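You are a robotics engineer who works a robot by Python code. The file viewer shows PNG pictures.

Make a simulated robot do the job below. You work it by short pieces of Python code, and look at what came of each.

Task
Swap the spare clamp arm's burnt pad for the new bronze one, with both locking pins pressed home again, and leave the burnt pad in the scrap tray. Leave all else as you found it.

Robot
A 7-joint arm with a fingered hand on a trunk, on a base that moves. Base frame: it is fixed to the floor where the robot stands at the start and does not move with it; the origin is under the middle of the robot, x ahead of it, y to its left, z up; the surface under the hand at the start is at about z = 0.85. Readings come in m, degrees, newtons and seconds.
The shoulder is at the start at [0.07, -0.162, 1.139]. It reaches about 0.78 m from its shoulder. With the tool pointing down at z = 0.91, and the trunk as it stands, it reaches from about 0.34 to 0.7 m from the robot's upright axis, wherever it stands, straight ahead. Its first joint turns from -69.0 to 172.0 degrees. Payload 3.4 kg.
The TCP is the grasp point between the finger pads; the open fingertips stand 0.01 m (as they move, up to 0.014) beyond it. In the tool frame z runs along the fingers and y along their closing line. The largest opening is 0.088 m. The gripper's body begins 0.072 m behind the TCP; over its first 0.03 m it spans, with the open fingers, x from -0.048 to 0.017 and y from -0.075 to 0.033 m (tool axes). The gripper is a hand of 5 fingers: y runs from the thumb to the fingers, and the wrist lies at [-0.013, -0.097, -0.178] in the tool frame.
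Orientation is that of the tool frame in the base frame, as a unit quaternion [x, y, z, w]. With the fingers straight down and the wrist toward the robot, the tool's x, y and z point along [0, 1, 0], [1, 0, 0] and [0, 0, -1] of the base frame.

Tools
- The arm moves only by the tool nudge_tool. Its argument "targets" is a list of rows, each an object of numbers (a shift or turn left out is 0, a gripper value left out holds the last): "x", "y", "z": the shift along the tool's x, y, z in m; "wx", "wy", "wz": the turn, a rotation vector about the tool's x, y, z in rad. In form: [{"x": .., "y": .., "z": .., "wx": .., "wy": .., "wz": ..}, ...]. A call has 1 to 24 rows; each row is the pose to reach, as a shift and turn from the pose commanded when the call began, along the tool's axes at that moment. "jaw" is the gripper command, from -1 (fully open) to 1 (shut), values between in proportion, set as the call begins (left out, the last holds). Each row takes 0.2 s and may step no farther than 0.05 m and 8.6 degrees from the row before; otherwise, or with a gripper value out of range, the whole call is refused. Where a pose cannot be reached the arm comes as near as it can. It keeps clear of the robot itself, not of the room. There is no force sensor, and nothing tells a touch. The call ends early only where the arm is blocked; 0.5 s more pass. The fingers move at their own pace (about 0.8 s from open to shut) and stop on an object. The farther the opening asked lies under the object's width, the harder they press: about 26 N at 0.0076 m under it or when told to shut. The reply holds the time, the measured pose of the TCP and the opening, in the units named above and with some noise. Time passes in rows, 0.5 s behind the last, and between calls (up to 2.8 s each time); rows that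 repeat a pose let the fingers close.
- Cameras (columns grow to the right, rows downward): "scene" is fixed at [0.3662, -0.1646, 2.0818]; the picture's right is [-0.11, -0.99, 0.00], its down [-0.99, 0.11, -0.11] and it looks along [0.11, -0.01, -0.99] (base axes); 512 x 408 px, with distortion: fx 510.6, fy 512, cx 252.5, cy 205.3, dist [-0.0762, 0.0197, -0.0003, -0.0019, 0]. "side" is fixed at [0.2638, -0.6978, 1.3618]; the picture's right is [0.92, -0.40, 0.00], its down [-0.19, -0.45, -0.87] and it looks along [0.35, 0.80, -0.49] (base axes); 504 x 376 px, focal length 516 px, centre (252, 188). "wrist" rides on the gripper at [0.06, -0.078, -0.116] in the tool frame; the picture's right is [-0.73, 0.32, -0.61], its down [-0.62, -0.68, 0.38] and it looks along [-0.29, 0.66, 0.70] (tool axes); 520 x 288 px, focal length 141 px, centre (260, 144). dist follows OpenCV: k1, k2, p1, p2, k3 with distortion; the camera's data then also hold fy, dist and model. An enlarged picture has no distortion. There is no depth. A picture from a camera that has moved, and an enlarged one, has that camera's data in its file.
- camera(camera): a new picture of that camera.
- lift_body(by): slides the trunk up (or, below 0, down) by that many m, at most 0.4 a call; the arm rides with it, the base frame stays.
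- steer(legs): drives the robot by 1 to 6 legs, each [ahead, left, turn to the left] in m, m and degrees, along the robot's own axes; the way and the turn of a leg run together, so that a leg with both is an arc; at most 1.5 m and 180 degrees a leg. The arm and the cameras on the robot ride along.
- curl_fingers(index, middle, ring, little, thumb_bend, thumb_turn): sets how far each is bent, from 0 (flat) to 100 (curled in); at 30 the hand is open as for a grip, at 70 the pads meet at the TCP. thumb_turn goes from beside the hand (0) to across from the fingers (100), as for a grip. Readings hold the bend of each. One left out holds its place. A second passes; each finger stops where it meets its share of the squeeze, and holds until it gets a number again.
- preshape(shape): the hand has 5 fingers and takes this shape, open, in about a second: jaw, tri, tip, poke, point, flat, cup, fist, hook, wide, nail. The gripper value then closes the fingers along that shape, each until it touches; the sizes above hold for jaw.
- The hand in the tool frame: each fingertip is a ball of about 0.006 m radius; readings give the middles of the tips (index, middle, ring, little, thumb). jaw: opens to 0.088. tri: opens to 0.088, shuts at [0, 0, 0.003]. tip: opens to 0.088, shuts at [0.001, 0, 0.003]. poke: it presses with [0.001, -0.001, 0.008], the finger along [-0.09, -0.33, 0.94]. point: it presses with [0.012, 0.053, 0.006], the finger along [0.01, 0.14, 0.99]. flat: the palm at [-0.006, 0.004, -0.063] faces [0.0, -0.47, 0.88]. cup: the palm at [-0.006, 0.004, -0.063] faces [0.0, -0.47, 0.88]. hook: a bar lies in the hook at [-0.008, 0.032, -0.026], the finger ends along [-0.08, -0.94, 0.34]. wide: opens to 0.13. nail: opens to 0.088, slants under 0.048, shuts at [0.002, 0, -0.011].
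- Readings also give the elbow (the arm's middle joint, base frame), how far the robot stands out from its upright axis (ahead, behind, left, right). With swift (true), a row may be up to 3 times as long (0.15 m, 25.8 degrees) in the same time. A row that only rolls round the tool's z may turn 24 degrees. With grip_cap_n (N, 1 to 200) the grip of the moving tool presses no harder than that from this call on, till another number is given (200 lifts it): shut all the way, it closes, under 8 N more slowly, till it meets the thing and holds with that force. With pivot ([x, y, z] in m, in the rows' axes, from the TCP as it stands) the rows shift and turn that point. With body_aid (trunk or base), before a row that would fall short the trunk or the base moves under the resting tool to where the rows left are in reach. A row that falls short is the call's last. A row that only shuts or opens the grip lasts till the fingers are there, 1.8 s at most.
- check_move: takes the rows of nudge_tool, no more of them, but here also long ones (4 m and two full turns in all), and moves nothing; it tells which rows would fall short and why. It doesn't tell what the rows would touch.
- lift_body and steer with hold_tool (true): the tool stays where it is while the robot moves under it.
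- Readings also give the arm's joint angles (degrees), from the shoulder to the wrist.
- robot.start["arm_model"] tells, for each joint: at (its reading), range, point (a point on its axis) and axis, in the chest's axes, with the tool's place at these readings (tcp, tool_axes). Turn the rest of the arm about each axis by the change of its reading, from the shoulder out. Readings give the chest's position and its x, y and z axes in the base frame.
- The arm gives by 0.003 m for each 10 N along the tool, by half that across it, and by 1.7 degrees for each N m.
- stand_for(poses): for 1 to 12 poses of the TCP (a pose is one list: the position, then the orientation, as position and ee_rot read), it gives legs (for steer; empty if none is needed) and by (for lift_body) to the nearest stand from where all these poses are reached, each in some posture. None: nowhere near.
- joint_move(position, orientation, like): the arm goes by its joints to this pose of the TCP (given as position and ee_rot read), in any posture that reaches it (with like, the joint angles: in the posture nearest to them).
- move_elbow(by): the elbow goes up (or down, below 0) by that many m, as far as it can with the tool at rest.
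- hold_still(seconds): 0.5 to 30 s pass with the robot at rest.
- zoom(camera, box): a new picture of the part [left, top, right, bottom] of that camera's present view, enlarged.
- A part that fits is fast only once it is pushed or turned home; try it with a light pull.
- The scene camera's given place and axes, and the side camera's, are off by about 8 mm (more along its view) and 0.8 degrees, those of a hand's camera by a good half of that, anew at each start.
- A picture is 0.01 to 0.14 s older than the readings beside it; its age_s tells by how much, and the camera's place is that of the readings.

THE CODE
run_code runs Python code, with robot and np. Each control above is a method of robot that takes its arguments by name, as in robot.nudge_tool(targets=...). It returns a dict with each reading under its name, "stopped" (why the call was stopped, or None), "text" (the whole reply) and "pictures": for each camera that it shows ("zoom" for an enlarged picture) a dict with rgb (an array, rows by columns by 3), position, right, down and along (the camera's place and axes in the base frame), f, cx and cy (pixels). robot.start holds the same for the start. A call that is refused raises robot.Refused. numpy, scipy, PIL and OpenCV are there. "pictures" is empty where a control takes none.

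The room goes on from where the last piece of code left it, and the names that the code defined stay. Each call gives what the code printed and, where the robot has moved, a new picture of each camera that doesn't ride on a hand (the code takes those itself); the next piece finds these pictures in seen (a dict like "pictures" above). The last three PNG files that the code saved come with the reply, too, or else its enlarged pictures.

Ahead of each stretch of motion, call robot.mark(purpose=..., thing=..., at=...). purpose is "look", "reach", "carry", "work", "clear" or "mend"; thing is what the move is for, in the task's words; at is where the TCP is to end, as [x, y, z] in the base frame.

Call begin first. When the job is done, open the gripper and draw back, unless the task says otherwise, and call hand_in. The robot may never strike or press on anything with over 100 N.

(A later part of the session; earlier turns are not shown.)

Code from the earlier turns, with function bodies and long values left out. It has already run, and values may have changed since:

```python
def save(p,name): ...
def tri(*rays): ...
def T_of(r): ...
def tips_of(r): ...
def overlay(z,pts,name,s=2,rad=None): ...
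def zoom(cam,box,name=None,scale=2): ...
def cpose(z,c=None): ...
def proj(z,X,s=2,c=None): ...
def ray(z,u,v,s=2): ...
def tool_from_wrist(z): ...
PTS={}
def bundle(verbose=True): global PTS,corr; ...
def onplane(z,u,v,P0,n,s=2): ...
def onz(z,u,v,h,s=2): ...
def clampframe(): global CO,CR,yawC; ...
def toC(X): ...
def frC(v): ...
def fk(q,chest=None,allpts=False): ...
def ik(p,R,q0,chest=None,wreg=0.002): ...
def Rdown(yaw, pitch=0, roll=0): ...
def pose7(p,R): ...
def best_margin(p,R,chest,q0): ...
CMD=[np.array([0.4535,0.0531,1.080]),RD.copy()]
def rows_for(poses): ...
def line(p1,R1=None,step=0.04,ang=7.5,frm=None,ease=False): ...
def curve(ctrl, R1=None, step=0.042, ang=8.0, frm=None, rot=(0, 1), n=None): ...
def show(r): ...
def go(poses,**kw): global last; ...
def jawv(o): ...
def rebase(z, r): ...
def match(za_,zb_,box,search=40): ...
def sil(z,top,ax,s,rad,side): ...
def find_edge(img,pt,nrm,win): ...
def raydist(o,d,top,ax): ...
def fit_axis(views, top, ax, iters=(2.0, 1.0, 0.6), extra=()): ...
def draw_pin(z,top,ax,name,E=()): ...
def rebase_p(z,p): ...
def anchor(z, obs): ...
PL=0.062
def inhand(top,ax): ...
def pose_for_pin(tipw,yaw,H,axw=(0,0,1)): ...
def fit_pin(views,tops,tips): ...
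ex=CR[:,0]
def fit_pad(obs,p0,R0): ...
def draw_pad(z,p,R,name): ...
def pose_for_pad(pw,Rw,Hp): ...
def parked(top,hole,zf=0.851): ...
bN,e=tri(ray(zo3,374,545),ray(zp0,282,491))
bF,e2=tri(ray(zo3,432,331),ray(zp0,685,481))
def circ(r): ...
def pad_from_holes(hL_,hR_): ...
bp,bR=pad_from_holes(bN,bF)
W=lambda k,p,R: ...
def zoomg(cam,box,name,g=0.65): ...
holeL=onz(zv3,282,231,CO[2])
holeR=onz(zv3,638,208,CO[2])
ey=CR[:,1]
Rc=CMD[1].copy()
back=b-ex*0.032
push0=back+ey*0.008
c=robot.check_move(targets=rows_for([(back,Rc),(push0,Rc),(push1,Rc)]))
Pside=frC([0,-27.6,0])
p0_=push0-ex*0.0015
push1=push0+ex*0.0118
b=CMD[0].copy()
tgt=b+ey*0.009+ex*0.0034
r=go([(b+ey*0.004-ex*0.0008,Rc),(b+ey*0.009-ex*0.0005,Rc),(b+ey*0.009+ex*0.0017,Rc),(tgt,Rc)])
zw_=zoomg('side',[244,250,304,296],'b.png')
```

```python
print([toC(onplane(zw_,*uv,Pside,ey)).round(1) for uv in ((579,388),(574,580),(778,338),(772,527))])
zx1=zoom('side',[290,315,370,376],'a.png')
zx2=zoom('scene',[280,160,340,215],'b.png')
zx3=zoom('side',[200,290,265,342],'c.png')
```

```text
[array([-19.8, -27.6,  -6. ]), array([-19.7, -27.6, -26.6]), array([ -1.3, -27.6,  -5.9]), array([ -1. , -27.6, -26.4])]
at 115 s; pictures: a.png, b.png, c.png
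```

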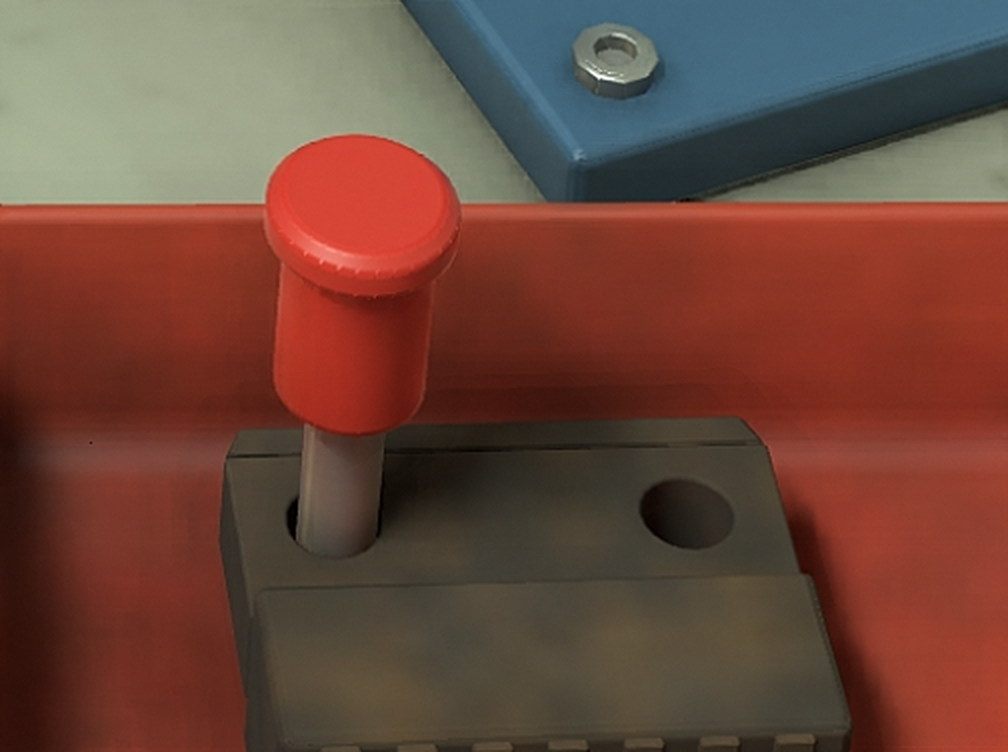

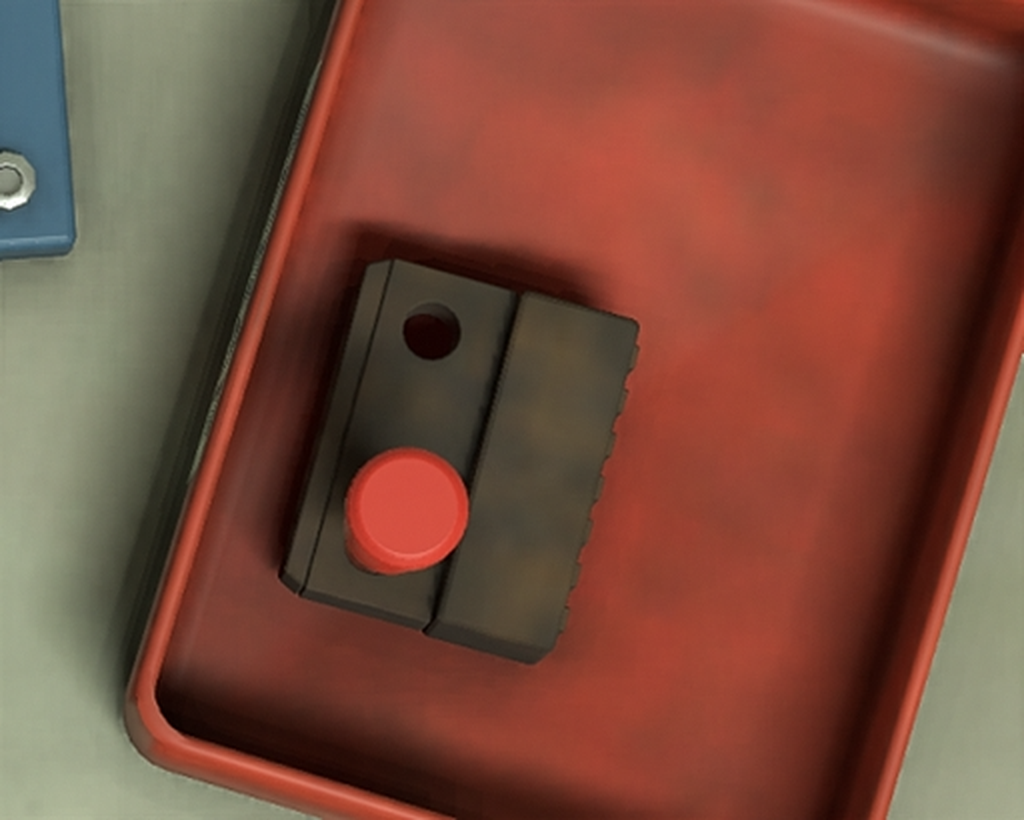

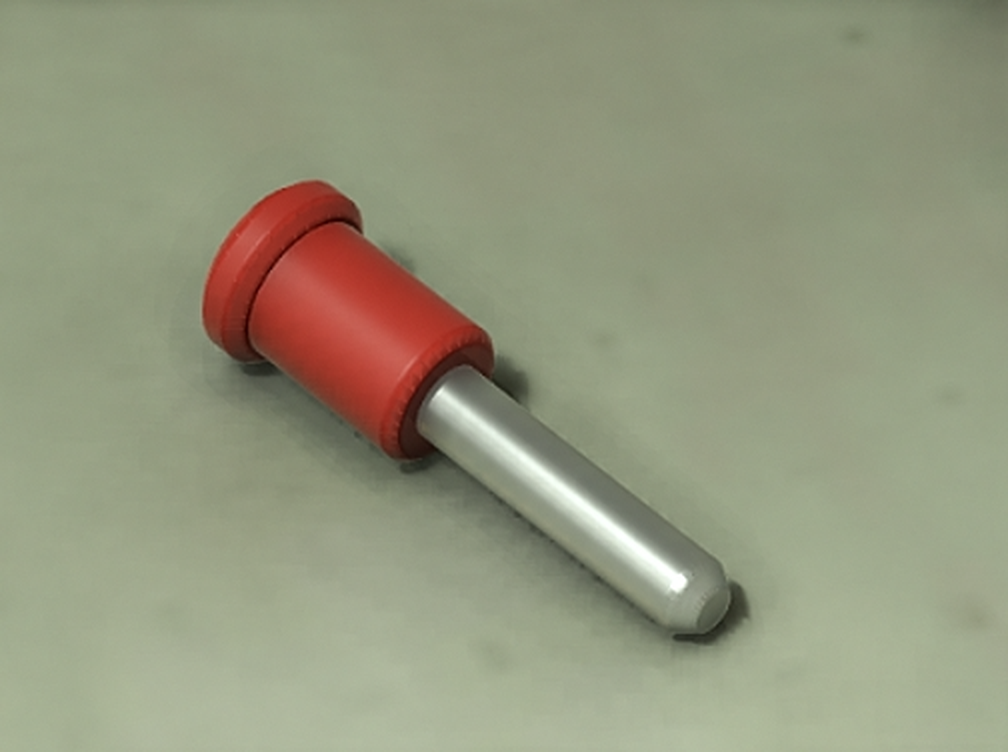

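```python
tB,e=tri(ray(zx2,408,503),ray(zx1,360,191)); print(tB,e)
top,ax=parked(tB,bN); print(np.degrees(ax[:2]))
a0=np.array([0,0.02,-1]); a0/=np.linalg.norm(a0)
H0=(np.array([-0.0025,0.0022,0.003])-a0*0.048,a0)
axg=ax*0.8+np.array([0,0,.2]); axg/=np.linalg.norm(axg)
pg,Rg=pose_for_pin(top-axg*PL,5,H0,axg); pg+=[0.0008,0.0003,-0.0005]; print(pg)
hov=pg+ax*0.028
b=CMD[0].copy(); up=b-ex*0.012+[0,0,0.008]
path=curve([up+[-0.015,-0.005,0.05],up+[-0.01,-0.08,0.07],hov+ax*0.05,hov],Rg,ang=8.4,rot=(0.05,0.9),frm=(up,Rc))
print(len(path),[q.round(3) for q,_ in path]); c=robot.check_move(targets=rows_for([(up,Rc)]+path+[(pg,Rg)])); print(c['text']); assert 'every row' in c['text']
robot.mark(purpose='clear',thing='new bronze pad',at=[float(v) for v in up])
r=go([(b-ex*0.005,Rc),(up,Rc)])
robot.mark(purpose='reach',thing='left locking pin',at=[float(v) for v in pg])
r=go(path,jaw=jawv(0.038))
zo1=zoom('side',[280,296,376,376]); overlay(zo1,list(tips_of(r)[[0,1,4]])+[tB],'a.png',2,0.006)
zo2=zoom('wrist',[200,140,310,208]); overlay(zo2,list(tips_of(r)[[0,1,4]])+[tB],'b.png',2,0.006)
zo4=zoom('scene',[205,172,290,248],'c.png')
```

```text
[ 0.5116 -0.3127  0.9154] [0.00048712164068325783, 0.00048712164068309764]
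[ 0.3549 -0.3447]
[ 0.5099 -0.3101  0.9038]
18 [array([ 0.49 , -0.155,  0.922]), array([ 0.488, -0.157,  0.929]), array([ 0.486, -0.161,  0.937]), array([ 0.485, -0.168,  0.946]), array([ 0.484, -0.178,  0.954]), array([ 0.484, -0.189,  0.961]), array([ 0.485, -0.202,  0.966]), array([ 0.487, -0.217,  0.97 ]), array([ 0.489, -0.231,  0.973]), array([ 0.492, -0.246,  0.974]), array([ 0.496, -0.261,  0.973]), array([ 0.499, -0.274,  0.971]), array([ 0.502, -0.287,  0.966]), array([ 0.506, -0.297,  0.96 ]), array([ 0.508, -0.304,  0.952]), array([ 0.509, -0.308,  0.944]), array([ 0.51 , -0.31 ,  0.937]), array([ 0.51 , -0.31 ,  0.932])]
every row is in reach
fingertips at the last pose, as now bent (base frame): [[0.518, -0.301, 0.902], [0.518, -0.316, 0.902], [0.504, -0.332, 0.951], [0.503, -0.342, 0.957], [0.499, -0.311, 0.902]]
t 116.2 stop None pos [ 0.4908 -0.1557  0.9177] err mm [-0.7 -1.3  0.3] rot err [ 0.36 -0.01  0.06] open 0.0057 q [123.2, 12.3, -144.7, 101.8, 101.6, -76.3, 161.8] chest z 1.122
t 120.4 stop None pos [ 0.509  -0.3104  0.9331] err mm [-1.1 -0.1  1.3] rot err [ 0.23 -0.01  0.04] open 0.0367 q [118.3, 72.1, -126.5, 108.7, 71.7, -46.5, 40.0] chest z 1.1193
at 120 s; pictures: scene, side, a.png, b.png, c.png
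```

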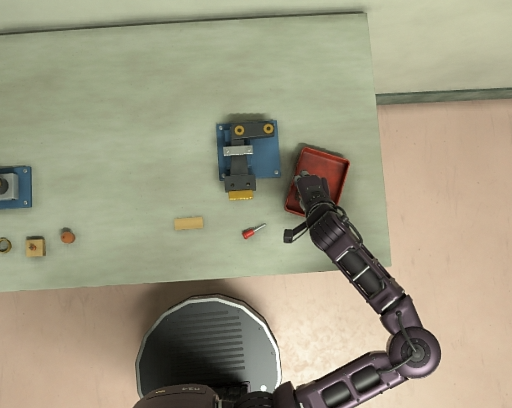

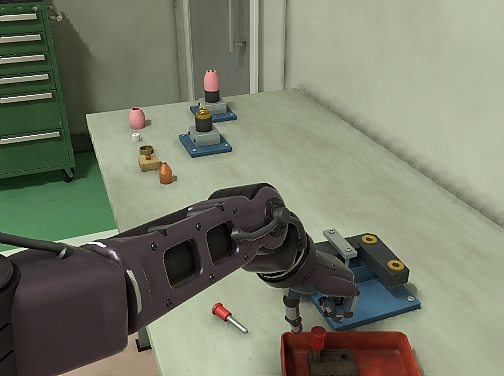

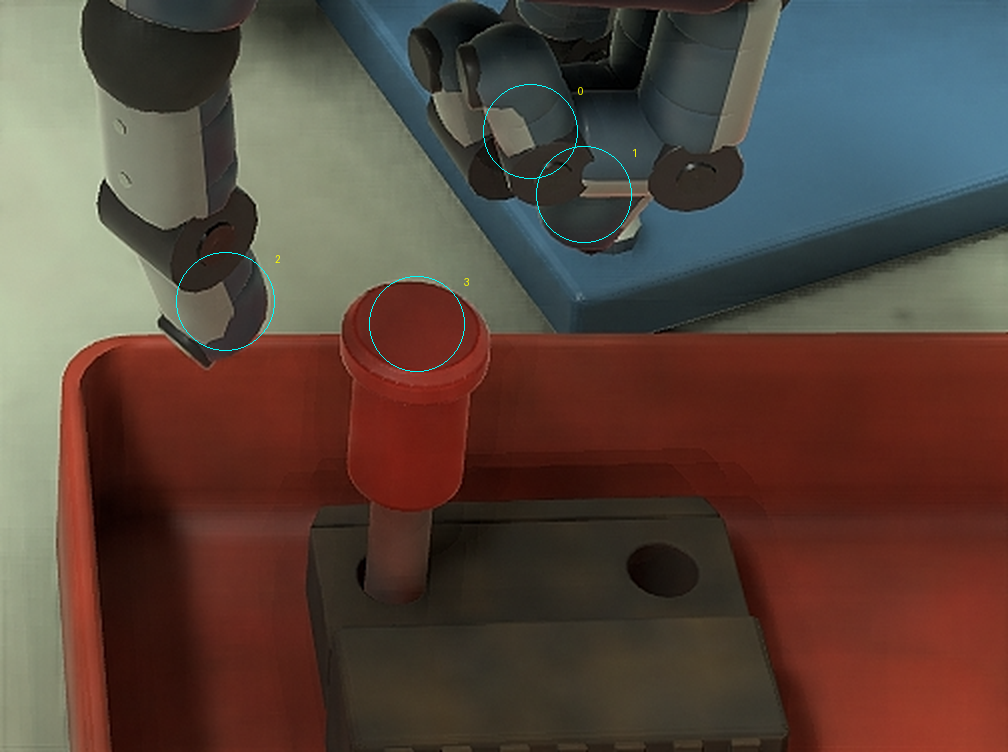

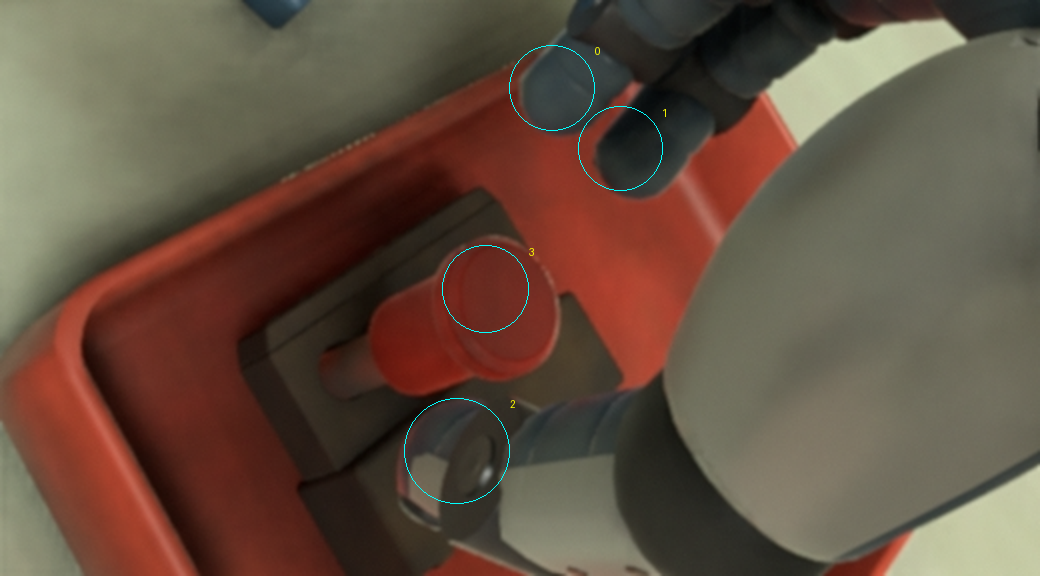

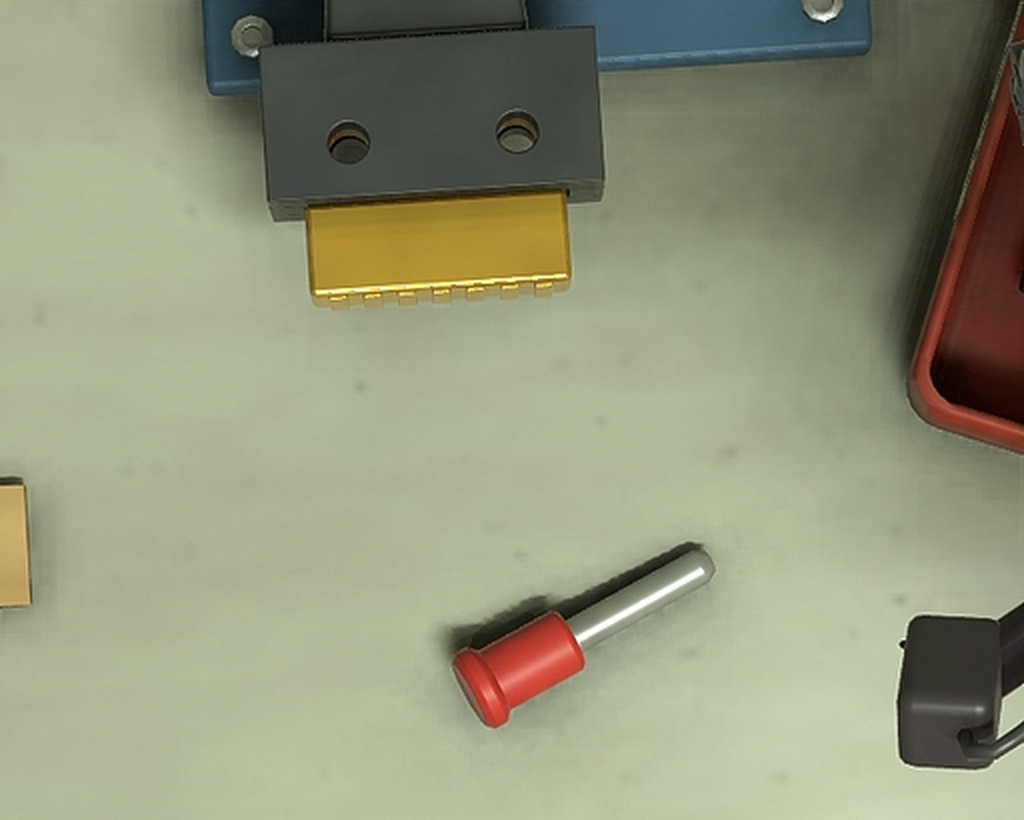

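```python
zly=zoom('scene',[232,213,278,250],'c.png')
pg2=pg+[-0.0003,-0.0018,0]
r=go(line(pg2,step=0.016,ease=True))
r=robot.curl_fingers(index=66,middle=66,thumb_bend=69); last=r; show(r); print(r['fingertips'],r['bend']); circ(r)
g=CMD[0].copy()
robot.mark(purpose='carry',thing='left locking pin',at=[float(v) for v in holeL+[0,0,0.015]])
r=go([(g+[0,0,dz],CMD[1]) for dz in (0.004,0.011,0.02,0.03)]); print(r['fingertips'],r['bend']); circ(r)
zp1=zoom('side',[280,296,376,376],'a.png')
zp2=zoom('wrist',[200,140,310,208],'b.png')
print(proj(zp1,bN),proj(zp1,bF),proj(zp2,bN),proj(zp2,bF))
```

```text
t 121.5 stop None pos [ 0.5065 -0.3119  0.9047] err mm [-3.1  0.   0.9] rot err [ 0.23 -0.01  0.04] open 0.0367 q [112.3, 72.5, -124.4, 108.4, 67.5, -43.9, 42.1] chest z 1.1173
t 122.7 stop None pos [ 0.5068 -0.312   0.9048] err mm [-2.8 -0.1  1. ] rot err [ 0.23 -0.01  0.04] open 0.0048 q [112.3, 72.5, -124.4, 108.4, 67.4, -43.9, 42.1] chest z 1.1173
[[0.0047, 0.0088, 0.0033], [-0.0088, 0.0101, 0.0038], [-0.0205, -0.0062, -0.0467], [-0.0311, -0.0067, -0.0521], [0.0015, -0.0102, 0.0029]] [67.0, 66.0, 95.0, 96.0, 67.0, 100.0]
grip centre [-2.9  0.3] R 11.4
t 124.5 stop None pos [ 0.5079 -0.3116  0.9357] err mm [-1.7  0.3  1.9] rot err [ 0.23 -0.01  0.04] open 0.0041 q [115.6, 73.0, -122.0, 108.7, 72.0, -48.4, 38.7] chest z 1.1173
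[[0.005, 0.0099, 0.004], [-0.01, 0.0112, 0.0024], [-0.0205, -0.0062, -0.0467], [-0.0311, -0.0067, -0.0521], [0.001, -0.0091, 0.0021]] [66.0, 66.0, 95.0, 96.0, 67.0, 100.0]
grip centre [-3.3  1.7] R 11.6
[392.4222 576.599 ] [663.3409 569.8539] [315.9667 365.3907] [460.7017 261.5517]
at 125 s; pictures: scene, side, c.png, a.png, b.png
```

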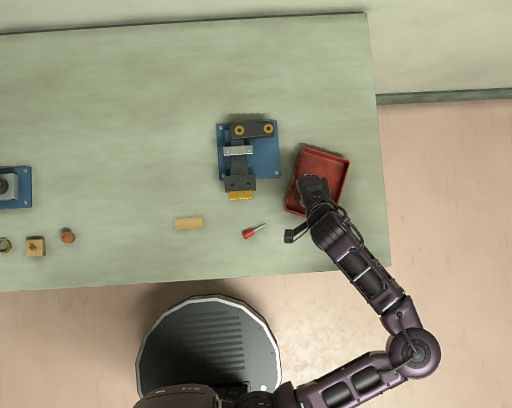

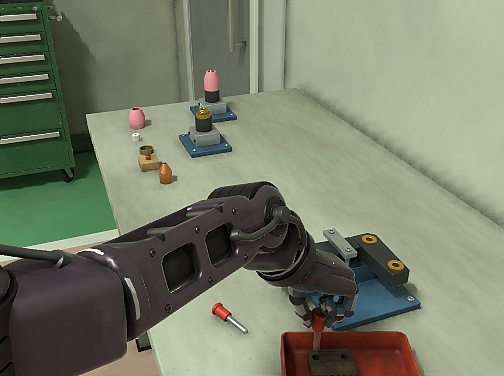

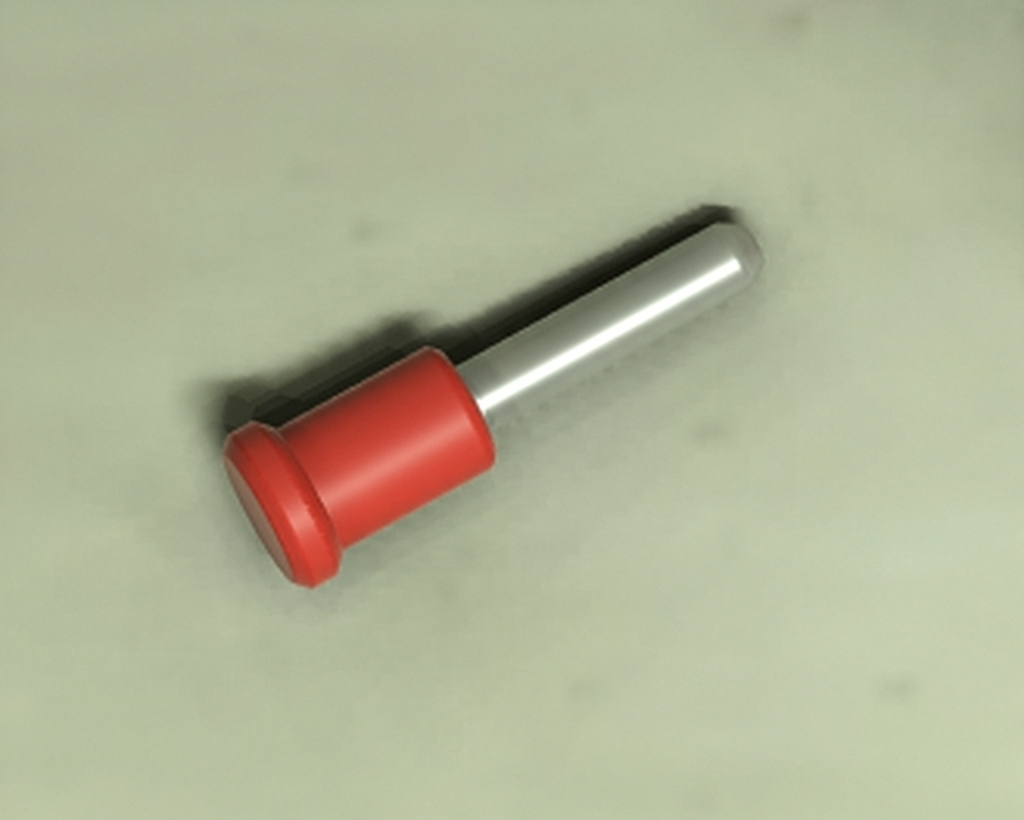

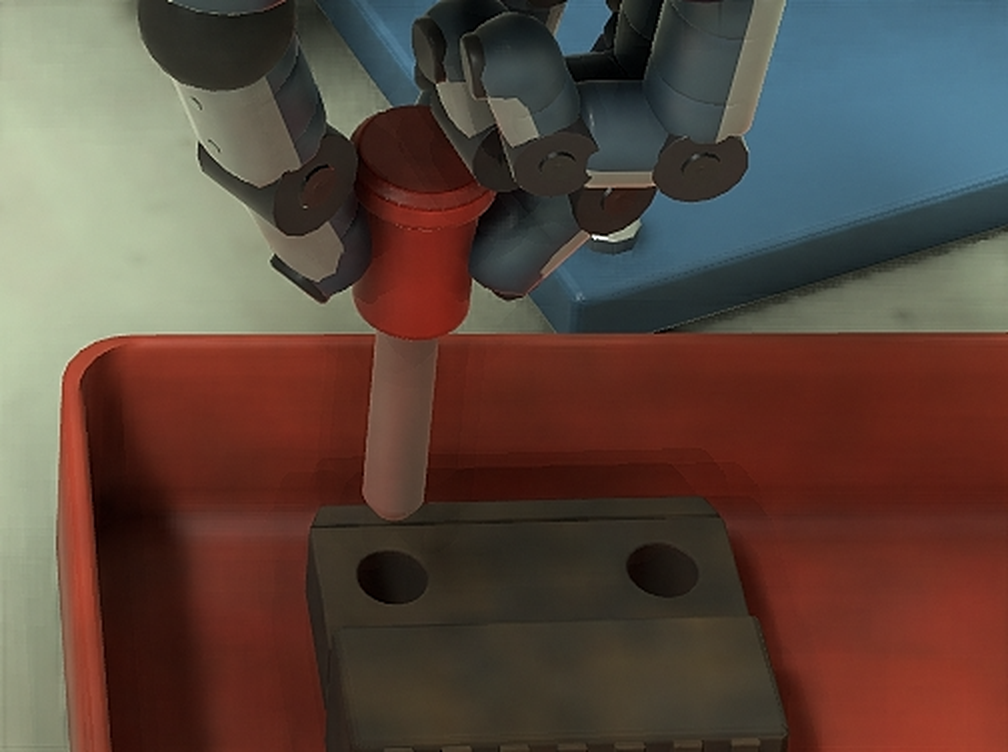

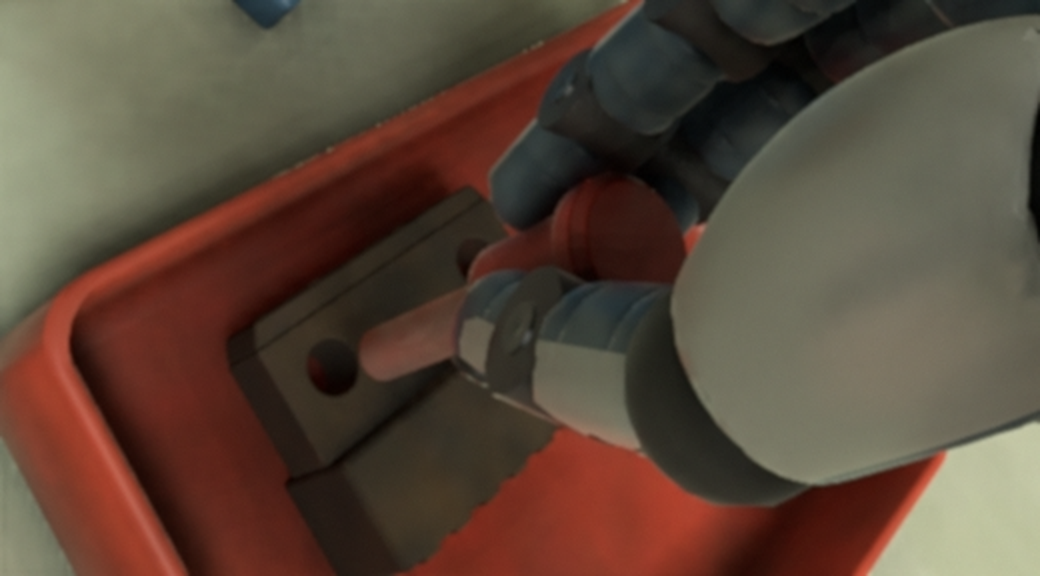

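```python
anchor(zp2,[(bN,333,367),(bF,479,263),(W('tLt',bp,bR),253,327)])
V=[(zp1,[(.032,.056,.004,(-1,1))]),(zp2,[(.044,.056,.004,(-1,1))])]
top,ax,E=fit_pin(V,[(zp1,420,149),(zp2,638,236)],[(zp1,393,510),(zp2,368,360)])
H=inhand(top,ax); print(H); assert 0.047<H[0][2]<0.056
p,R=pose_for_pin(holeL+[0,0,0.008],0,H)
path=curve([CMD[0]+[0,0.0,0.06],p+[-0.01,-0.09,0.035],p+[0,0,0.04],p],R,step=0.025)
print(len(path),[q.round(3) for q,_ in path]); c=robot.check_move(targets=rows_for(path+[(p-[0,0,.045],R)])); print(c['text']); assert 'every row' in c['text']
r=go(path); print(r['fingertips']); circ(r)
ze1=zoom('side',[250,190,334,260],'a.png')
ze2=zoom('wrist',[200,140,310,208],'b.png')
print(proj(ze1,holeL),proj(ze2,holeL),proj(ze2,holeR),proj(ze2,PTS['hNL']),proj(ze2,PTS['hFL']))
```

```text
anchor [-1.3859  0.7749 -2.5027] [-1.  -4.4 -2.3 -4.   2.6  7.9 -0.9  0.5 -1.7]
tri [ 0.5095 -0.3138  0.9467] [ 0.5091 -0.3137  0.8838] 62.9 [0.36 0.79]
top [ 0.5093 -0.3148  0.9467] tilt xy deg [ 0.01 -0.68] tip [ 0.5092 -0.3141  0.8847] med res mm 0.034
axial 0.46909377828754156 0.0816126944204118
 top [ 0.5093 -0.3148  0.947 ] tip [ 0.5092 -0.3141  0.885 ]
(array([-0.0024, -0.0013,  0.0488]), array([-0.0067,  0.0146, -0.9999]))
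12 [array([ 0.51 , -0.311,  0.943]), array([ 0.511, -0.308,  0.956]), array([ 0.514, -0.298,  0.971]), array([ 0.519, -0.283,  0.984]), array([ 0.524, -0.264,  0.994]), array([ 0.529, -0.242,  1.001]), array([ 0.535, -0.22 ,  1.005]), array([ 0.539, -0.198,  1.006]), array([ 0.543, -0.177,  1.004]), array([ 0.545, -0.161,  0.998]), array([ 0.546, -0.152,  0.988]), array([ 0.547, -0.15 ,  0.979])]
every row is in reach
fingertips at the last pose, as now bent (base frame): [[0.556, -0.145, 0.932], [0.557, -0.16, 0.933], [0.539, -0.171, 0.982], [0.538, -0.181, 0.988], [0.537, -0.149, 0.934]]
t 127.4 stop None pos [ 0.546  -0.1499  0.9817] err mm [-0.7  0.   2.4] rot err [0.3  0.27 0.  ] open 0.0038 q [114.9, 45.7, -115.7, 109.5, 67.5, -61.2, 71.7] chest z 1.1179
[[0.005, 0.0099, 0.004], [-0.01, 0.0112, 0.0024], [-0.0205, -0.0062, -0.0467], [-0.0311, -0.0067, -0.0521], [0.001, -0.0091, 0.0021]]
grip centre [-3.3  1.7] R 11.6
[436.3417 616.6277] [335.3691 363.3437] [500.372  485.1984] [208.5252 362.5867] [314.6313 195.4353]
at 127 s; pictures: scene, side, a.png, b.png
```

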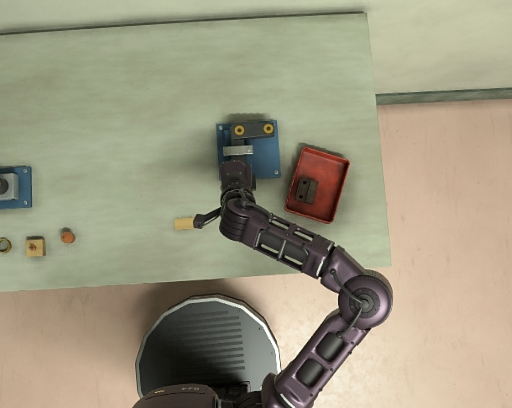

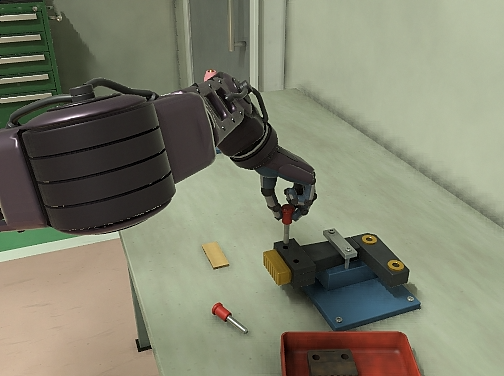

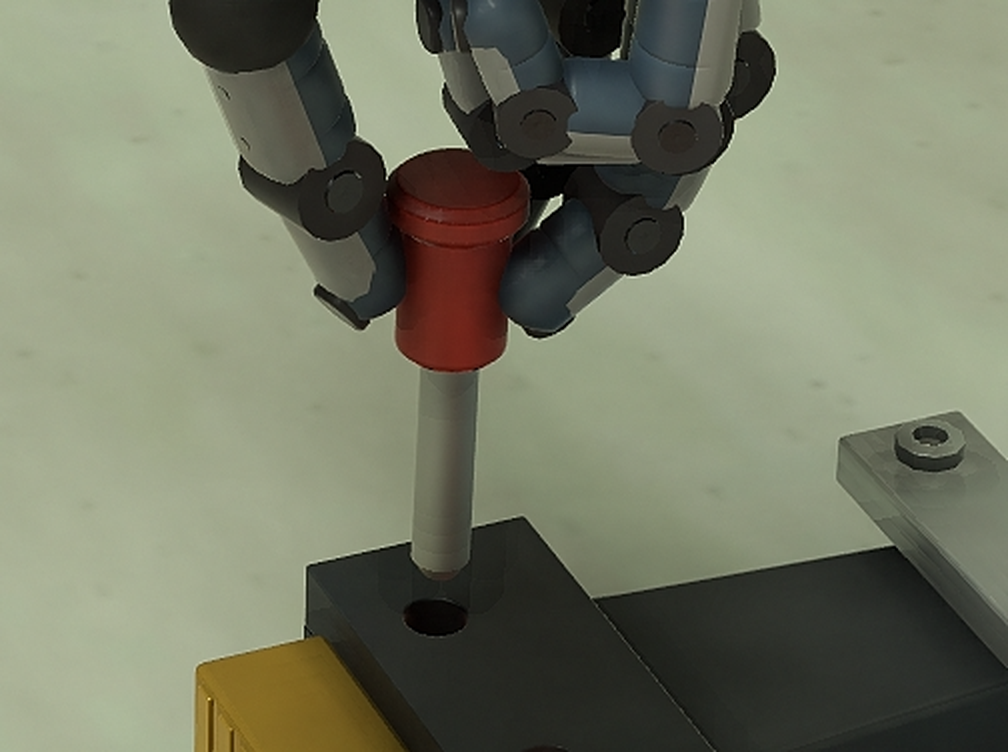

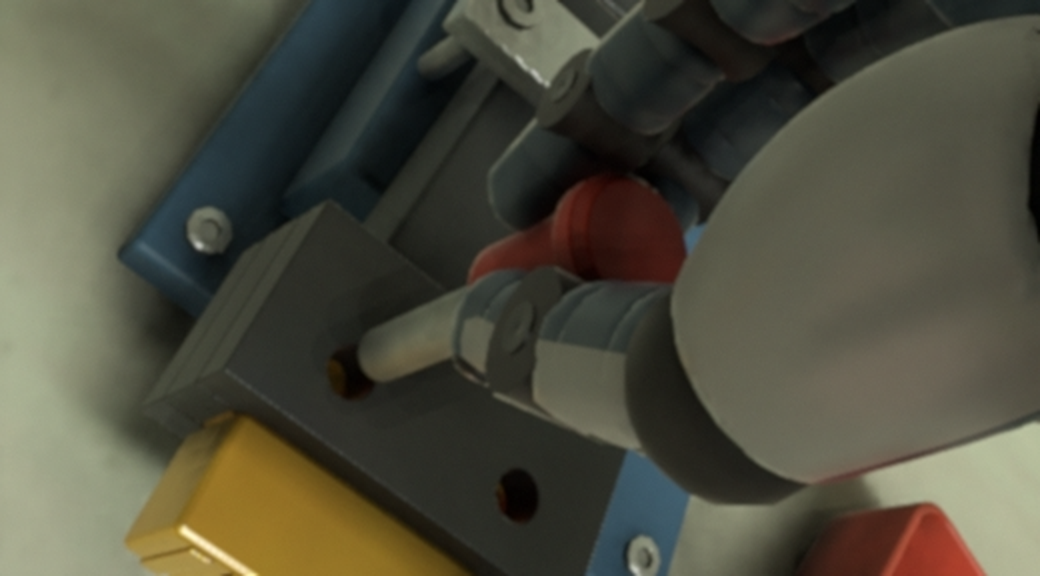

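```python
anchor(ze2,[(holeL,351,373),(holeR,517,495),(PTS['hNL'],226,369),(PTS['hFL'],332,199)])
V=[(ze1,[(.032,.056,.004,(-1,1))]),(ze2,[(.044,.056,.004,(-1,1))])]
top,ax,E=fit_pin(V,[(ze1,458,178),(ze2,638,236)],[(ze1,440,571),(ze2,368,360)])
draw_pin(ze1,top,ax,'c.png',E)
off=(top-ax*PL-holeL)*1000; print('tip-hole',off)
H=inhand(top,ax); print(H); assert np.linalg.norm(off[:2])<3.5 and 5<off[2]<12 and np.linalg.norm(ax[:2])<0.04
p1,R1=pose_for_pin(holeL+[0,0,0.003],0,H); pin_in=p1-[0,0,0.003]
robot.mark(purpose='work',thing='left locking pin',at=[float(v) for v in pin_in-[0,0,0.036]])
r=go([(p1,R1)]+[(pin_in-[0,0,d],R1) for d in (0.001,0.005,0.010,0.015,0.020)]); print(r['fingertips']); circ(r)
ze1=zoom('side',[250,200,334,270],'a.png')
ze2=zoom('wrist',[200,140,310,208],'b.png')
print(proj(ze1,holeL+[0,0,PL-0.020]))
```

```text
anchor [ 0.4745  2.2467 -2.2547] [ 0.5 -1.1  0.1 -1.  -0.2  0.8 -0.8  1.2  0.3  1.5 -1.5]
tri [ 0.5477 -0.1515  0.9915] [ 0.5464 -0.1518  0.9291] 62.4 [0.34 0.46]
top [ 0.5473 -0.152   0.9915] tilt xy deg [0.71 0.1 ] tip [ 0.5465 -0.1522  0.9295] med res mm 0.075
axial 0.10718153990836794 0.11413551066516425
 top [ 0.5473 -0.152   0.9916] tip [ 0.5465 -0.1522  0.9296]
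tip-hole [0.4285 0.4768 7.1346]
(array([-0.0019, -0.0009,  0.0497]), array([-0.005 ,  0.027 , -0.9996]))
t 129.1 stop None pos [ 0.5461 -0.1505  0.9547] err mm [ 0.4 -0.   2.6] rot err [0.28 0.25 0.  ] open 0.0039 q [111.4, 46.1, -116.4, 110.7, 61.8, -59.9, 75.1] chest z 1.1179
[[0.005, 0.0099, 0.004], [-0.01, 0.0112, 0.0024], [-0.0205, -0.0062, -0.0467], [-0.0311, -0.0067, -0.0521], [0.001, -0.0091, 0.0021]]
grip centre [-3.3  1.7] R 11.6
[446.0731 249.638 ]
at 129 s; pictures: scene, side, c.png, a.png, b.png
```

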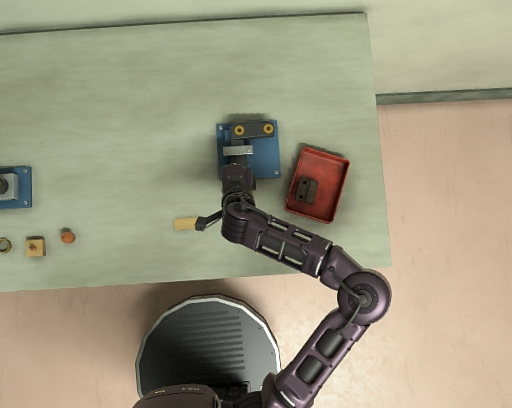

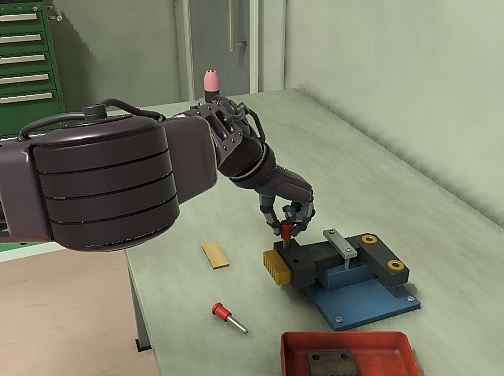

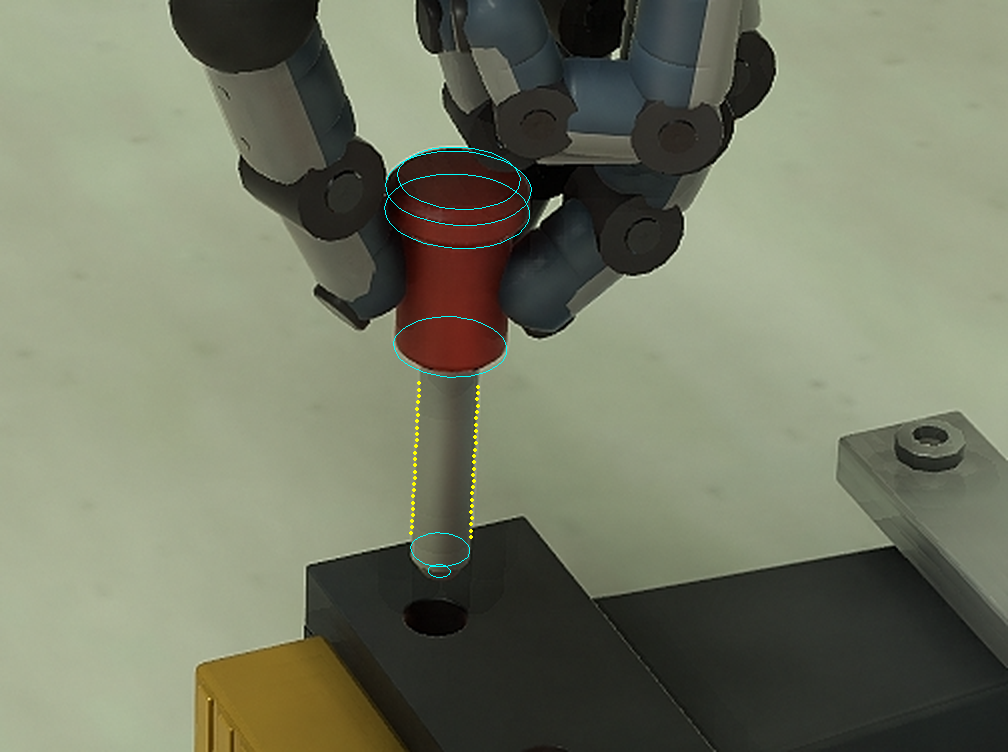

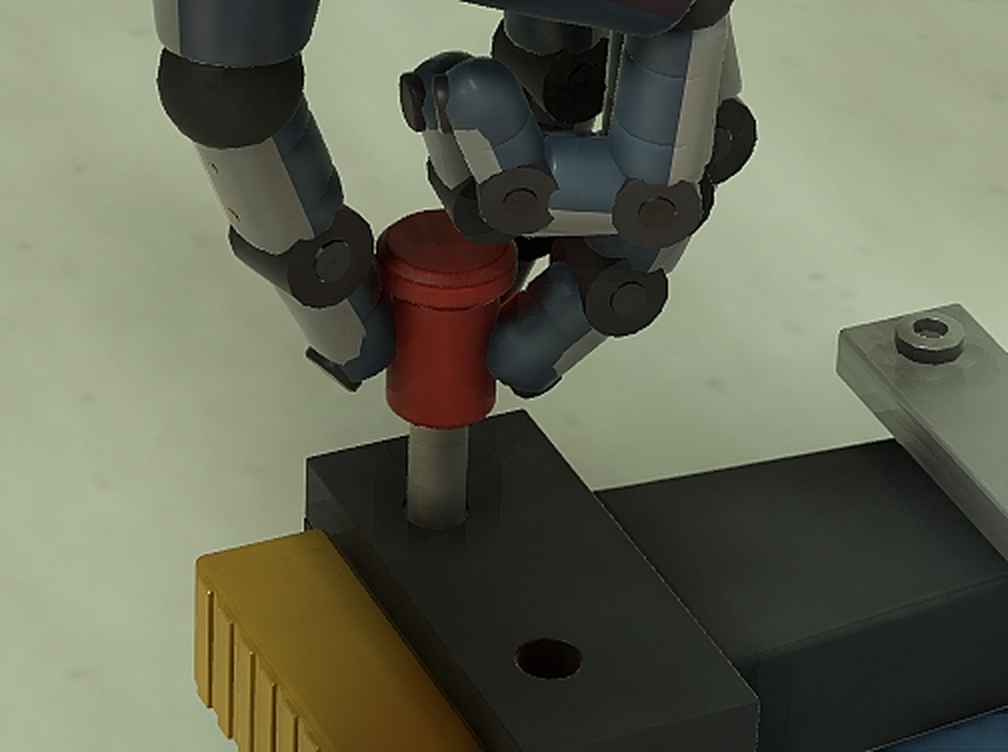

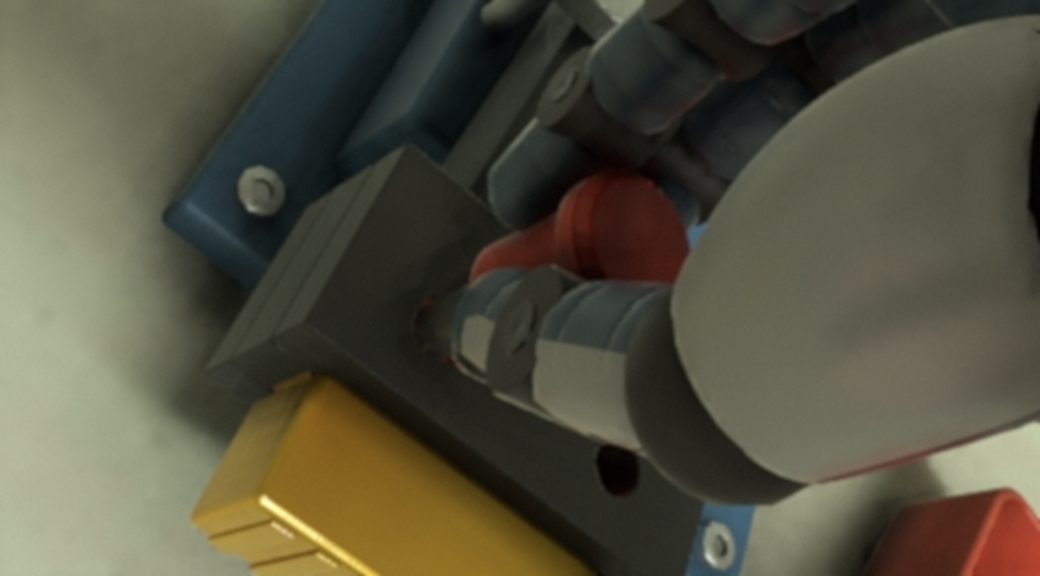

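```python
r=go([(pin_in-[0,0,d],R1) for d in (0.025,0.029,0.033,0.036,0.039)]); print(r['fingertips']); circ(r)
ze1=zoom('side',[250,210,334,280],'a.png')
ze2=zoom('wrist',[200,140,310,208],'b.png')
print(proj(ze1,PTS['pinL']),proj(ze1,PTS['pinL']+[0,0,.001]))
ze3=zoom('side',[270,222,304,256],'c.png'); print(proj(ze3,PTS['pinL']),proj(ze3,PTS['pinL']+[0,0,.001]))
```

```text
t 130.5 stop None pos [ 0.5448 -0.1508  0.934 ] err mm [-0.9 -0.3  0.9] rot err [0.28 0.25 0.  ] open 0.0045 q [109.8, 45.6, -118.4, 110.7, 58.9, -58.1, 77.6] chest z 1.1196
[[0.0045, 0.0109, 0.0041], [-0.0096, 0.0074, 0.004], [-0.0205, -0.0062, -0.0467], [-0.0311, -0.0067, -0.0521], [-0.0029, -0.0072, 0.0028]]
grip centre [-0.9  2.5] R 10.0
[440.0353 243.0009] [440.2673 236.78  ]
[483.519  235.5303] [483.9965 222.7225]
at 131 s; pictures: scene, side, a.png, b.png, c.png
```

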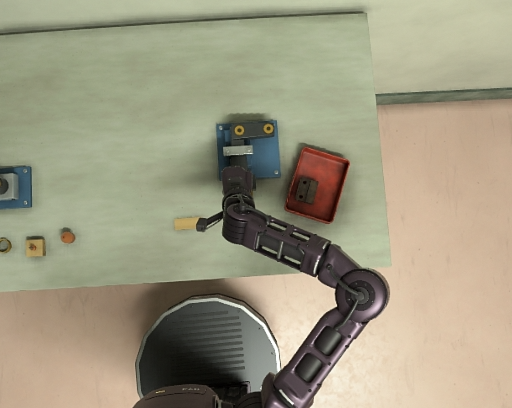

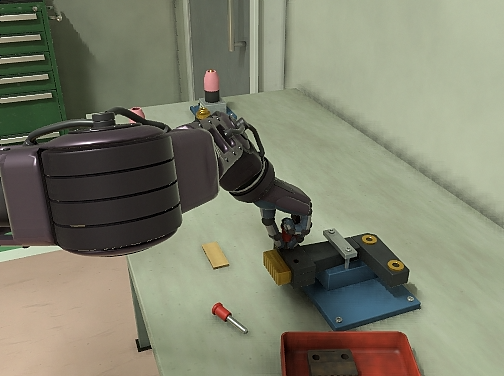

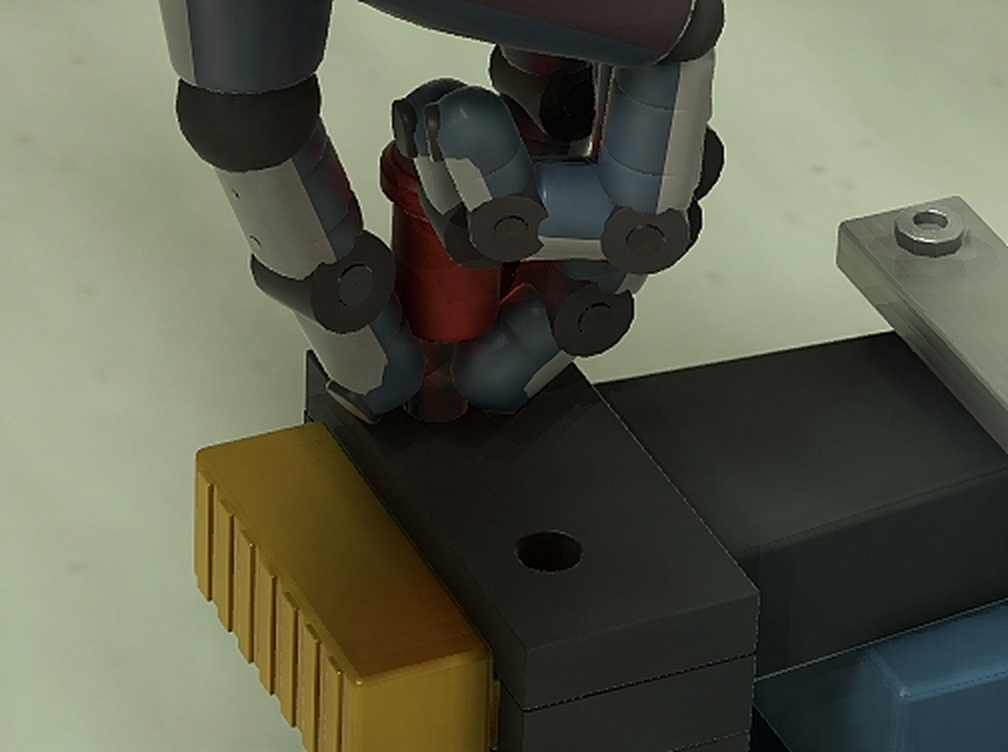

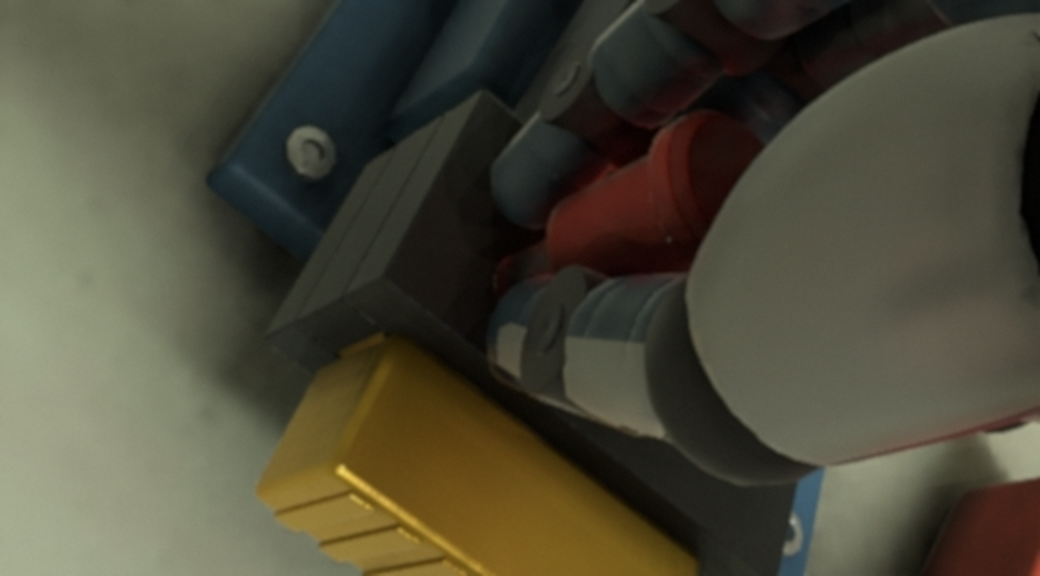

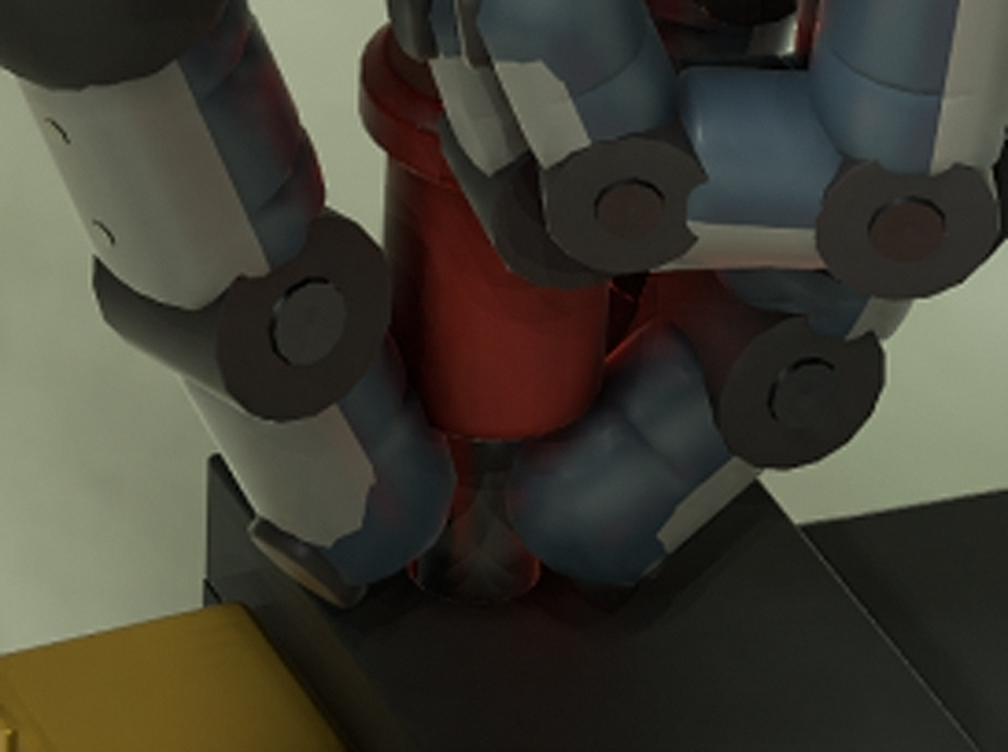

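```python
tipL,e=tri(ray(zly,760,249),ray(zx3,712,608)); print(tipL,e)
kb,e=tri(ray(zly,468,403),ray(zx3,447,398)); print(kb,e)
capL=onz(zly,258,511,0.8595); print(capL,np.linalg.norm(capL-tipL))
dL=(tipL-capL)/np.linalg.norm(tipL-capL); yawL=np.degrees(np.arctan2(dL[1],dL[0])); print(yawL,np.degrees(np.arcsin(dL[2])))
draw_pin(zly,capL,-dL,'c.png')
Rk=Rdown(yawL+90,0,-10)
mid=capL+dL*0.0163   # between index and middle contacts
pk=mid-Rk@np.array([-0.0023,0,0.0034]); pk[2]=0.8608
print(pk,[ (lambda v:(round((v-capL)@dL*1000,1),round((v[2]-(capL+dL*((v-capL)@dL))[2])*1000,1)))(pk+Rk@np.array(t)) for t in ([.0047,.011,.0033],[-.0093,.011,.0035],[0,-.011,.0027])])
pkc=pk+[0.001,0,-0.0022]
up=CMD[0]+[0,0,0.048]; hov=pkc-Rk[:,2]*0.024
path=curve([up+[-0.04,0,0.025],hov+[0,0.02,0.11],hov-Rk[:,2]*0.05,hov],Rk,step=0.03,frm=(up,CMD[1]),rot=(0.05,0.8))
print(len(path),[q.round(3) for q,_ in path]); c=robot.check_move(targets=rows_for([(up,CMD[1])]+path+[(pkc,Rk)])); print(c['text']); assert 'every row' in c['text']
robot.mark(purpose='clear',thing='left locking pin',at=[float(v) for v in up])
r=go([tuple(CMD),tuple(CMD)]+line(up,step=0.02,ease=True),jaw=jawv(0.040))
robot.mark(purpose='reach',thing='right locking pin',at=[float(v) for v in pkc])
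r=go(path,jaw=jawv(0.032)); print(r['fingertips'])
zo1=zoom('side',[180,265,275,345]); overlay(zo1,list(tips_of(r)[[0,1,4]])+[capL,tipL],'a.png',2,0.006)
zo2=zoom('wrist',[200,140,310,208]); overlay(zo2,list(tips_of(r)[[0,1,4]])+[capL,mid],'b.png',2,0.006)
```

```text
[ 0.4545 -0.2241  0.8546] [7.081532369995923e-05, 7.081532369991055e-05]
[ 0.4406 -0.1909  0.8573] [1.6828646046076698e-05, 1.6828646046107946e-05]
[ 0.4311 -0.1672  0.8595] 0.06171229384907042
-67.58755177434308 -4.557020337987759
[ 0.4362 -0.1796  0.8608] [(np.float64(9.5), np.float64(-2.0)), (np.float64(23.1), np.float64(1.3)), (np.float64(13.9), np.float64(-0.3))]
9 [array([ 0.535, -0.151,  0.986]), array([ 0.517, -0.151,  0.991]), array([ 0.493, -0.153,  0.99 ]), array([ 0.468, -0.157,  0.98 ]), array([ 0.449, -0.161,  0.96 ]), array([ 0.439, -0.166,  0.936]), array([ 0.435, -0.171,  0.912]), array([ 0.435, -0.174,  0.894]), array([ 0.436, -0.176,  0.882])]
every row is in reach
fingertips at the last pose, as now bent (base frame): [[0.445, -0.171, 0.855], [0.447, -0.185, 0.858], [0.435, -0.194, 0.909], [0.438, -0.202, 0.917], [0.431, -0.185, 0.859]]
t 133.2 stop None pos [ 0.5451 -0.1506  0.9827] err mm [-0.6 -0.1  1.6] rot err [0.28 0.25 0.  ] open 0.0399 q [115.0, 46.3, -115.3, 110.2, 66.7, -61.6, 72.1] chest z 1.119
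t 135.3 stop None pos [ 0.4337 -0.176   0.8846] err mm [-1.9 -0.3  2.4] rot err [ 0.18  0.34 -0.26] open 0.0308 q [105.0, 61.2, -122.4, 134.8, 41.5, -59.3, 64.8] chest z 1.1216
[[0.0076, 0.0219, 0.0027], [-0.0067, 0.022, 0.0041], [-0.0205, -0.0062, -0.0467], [-0.0311, -0.0067, -0.0521], [0.0001, -0.0217, 0.0029]]
at 135 s; pictures: scene, side, c.png, a.png, b.png
```

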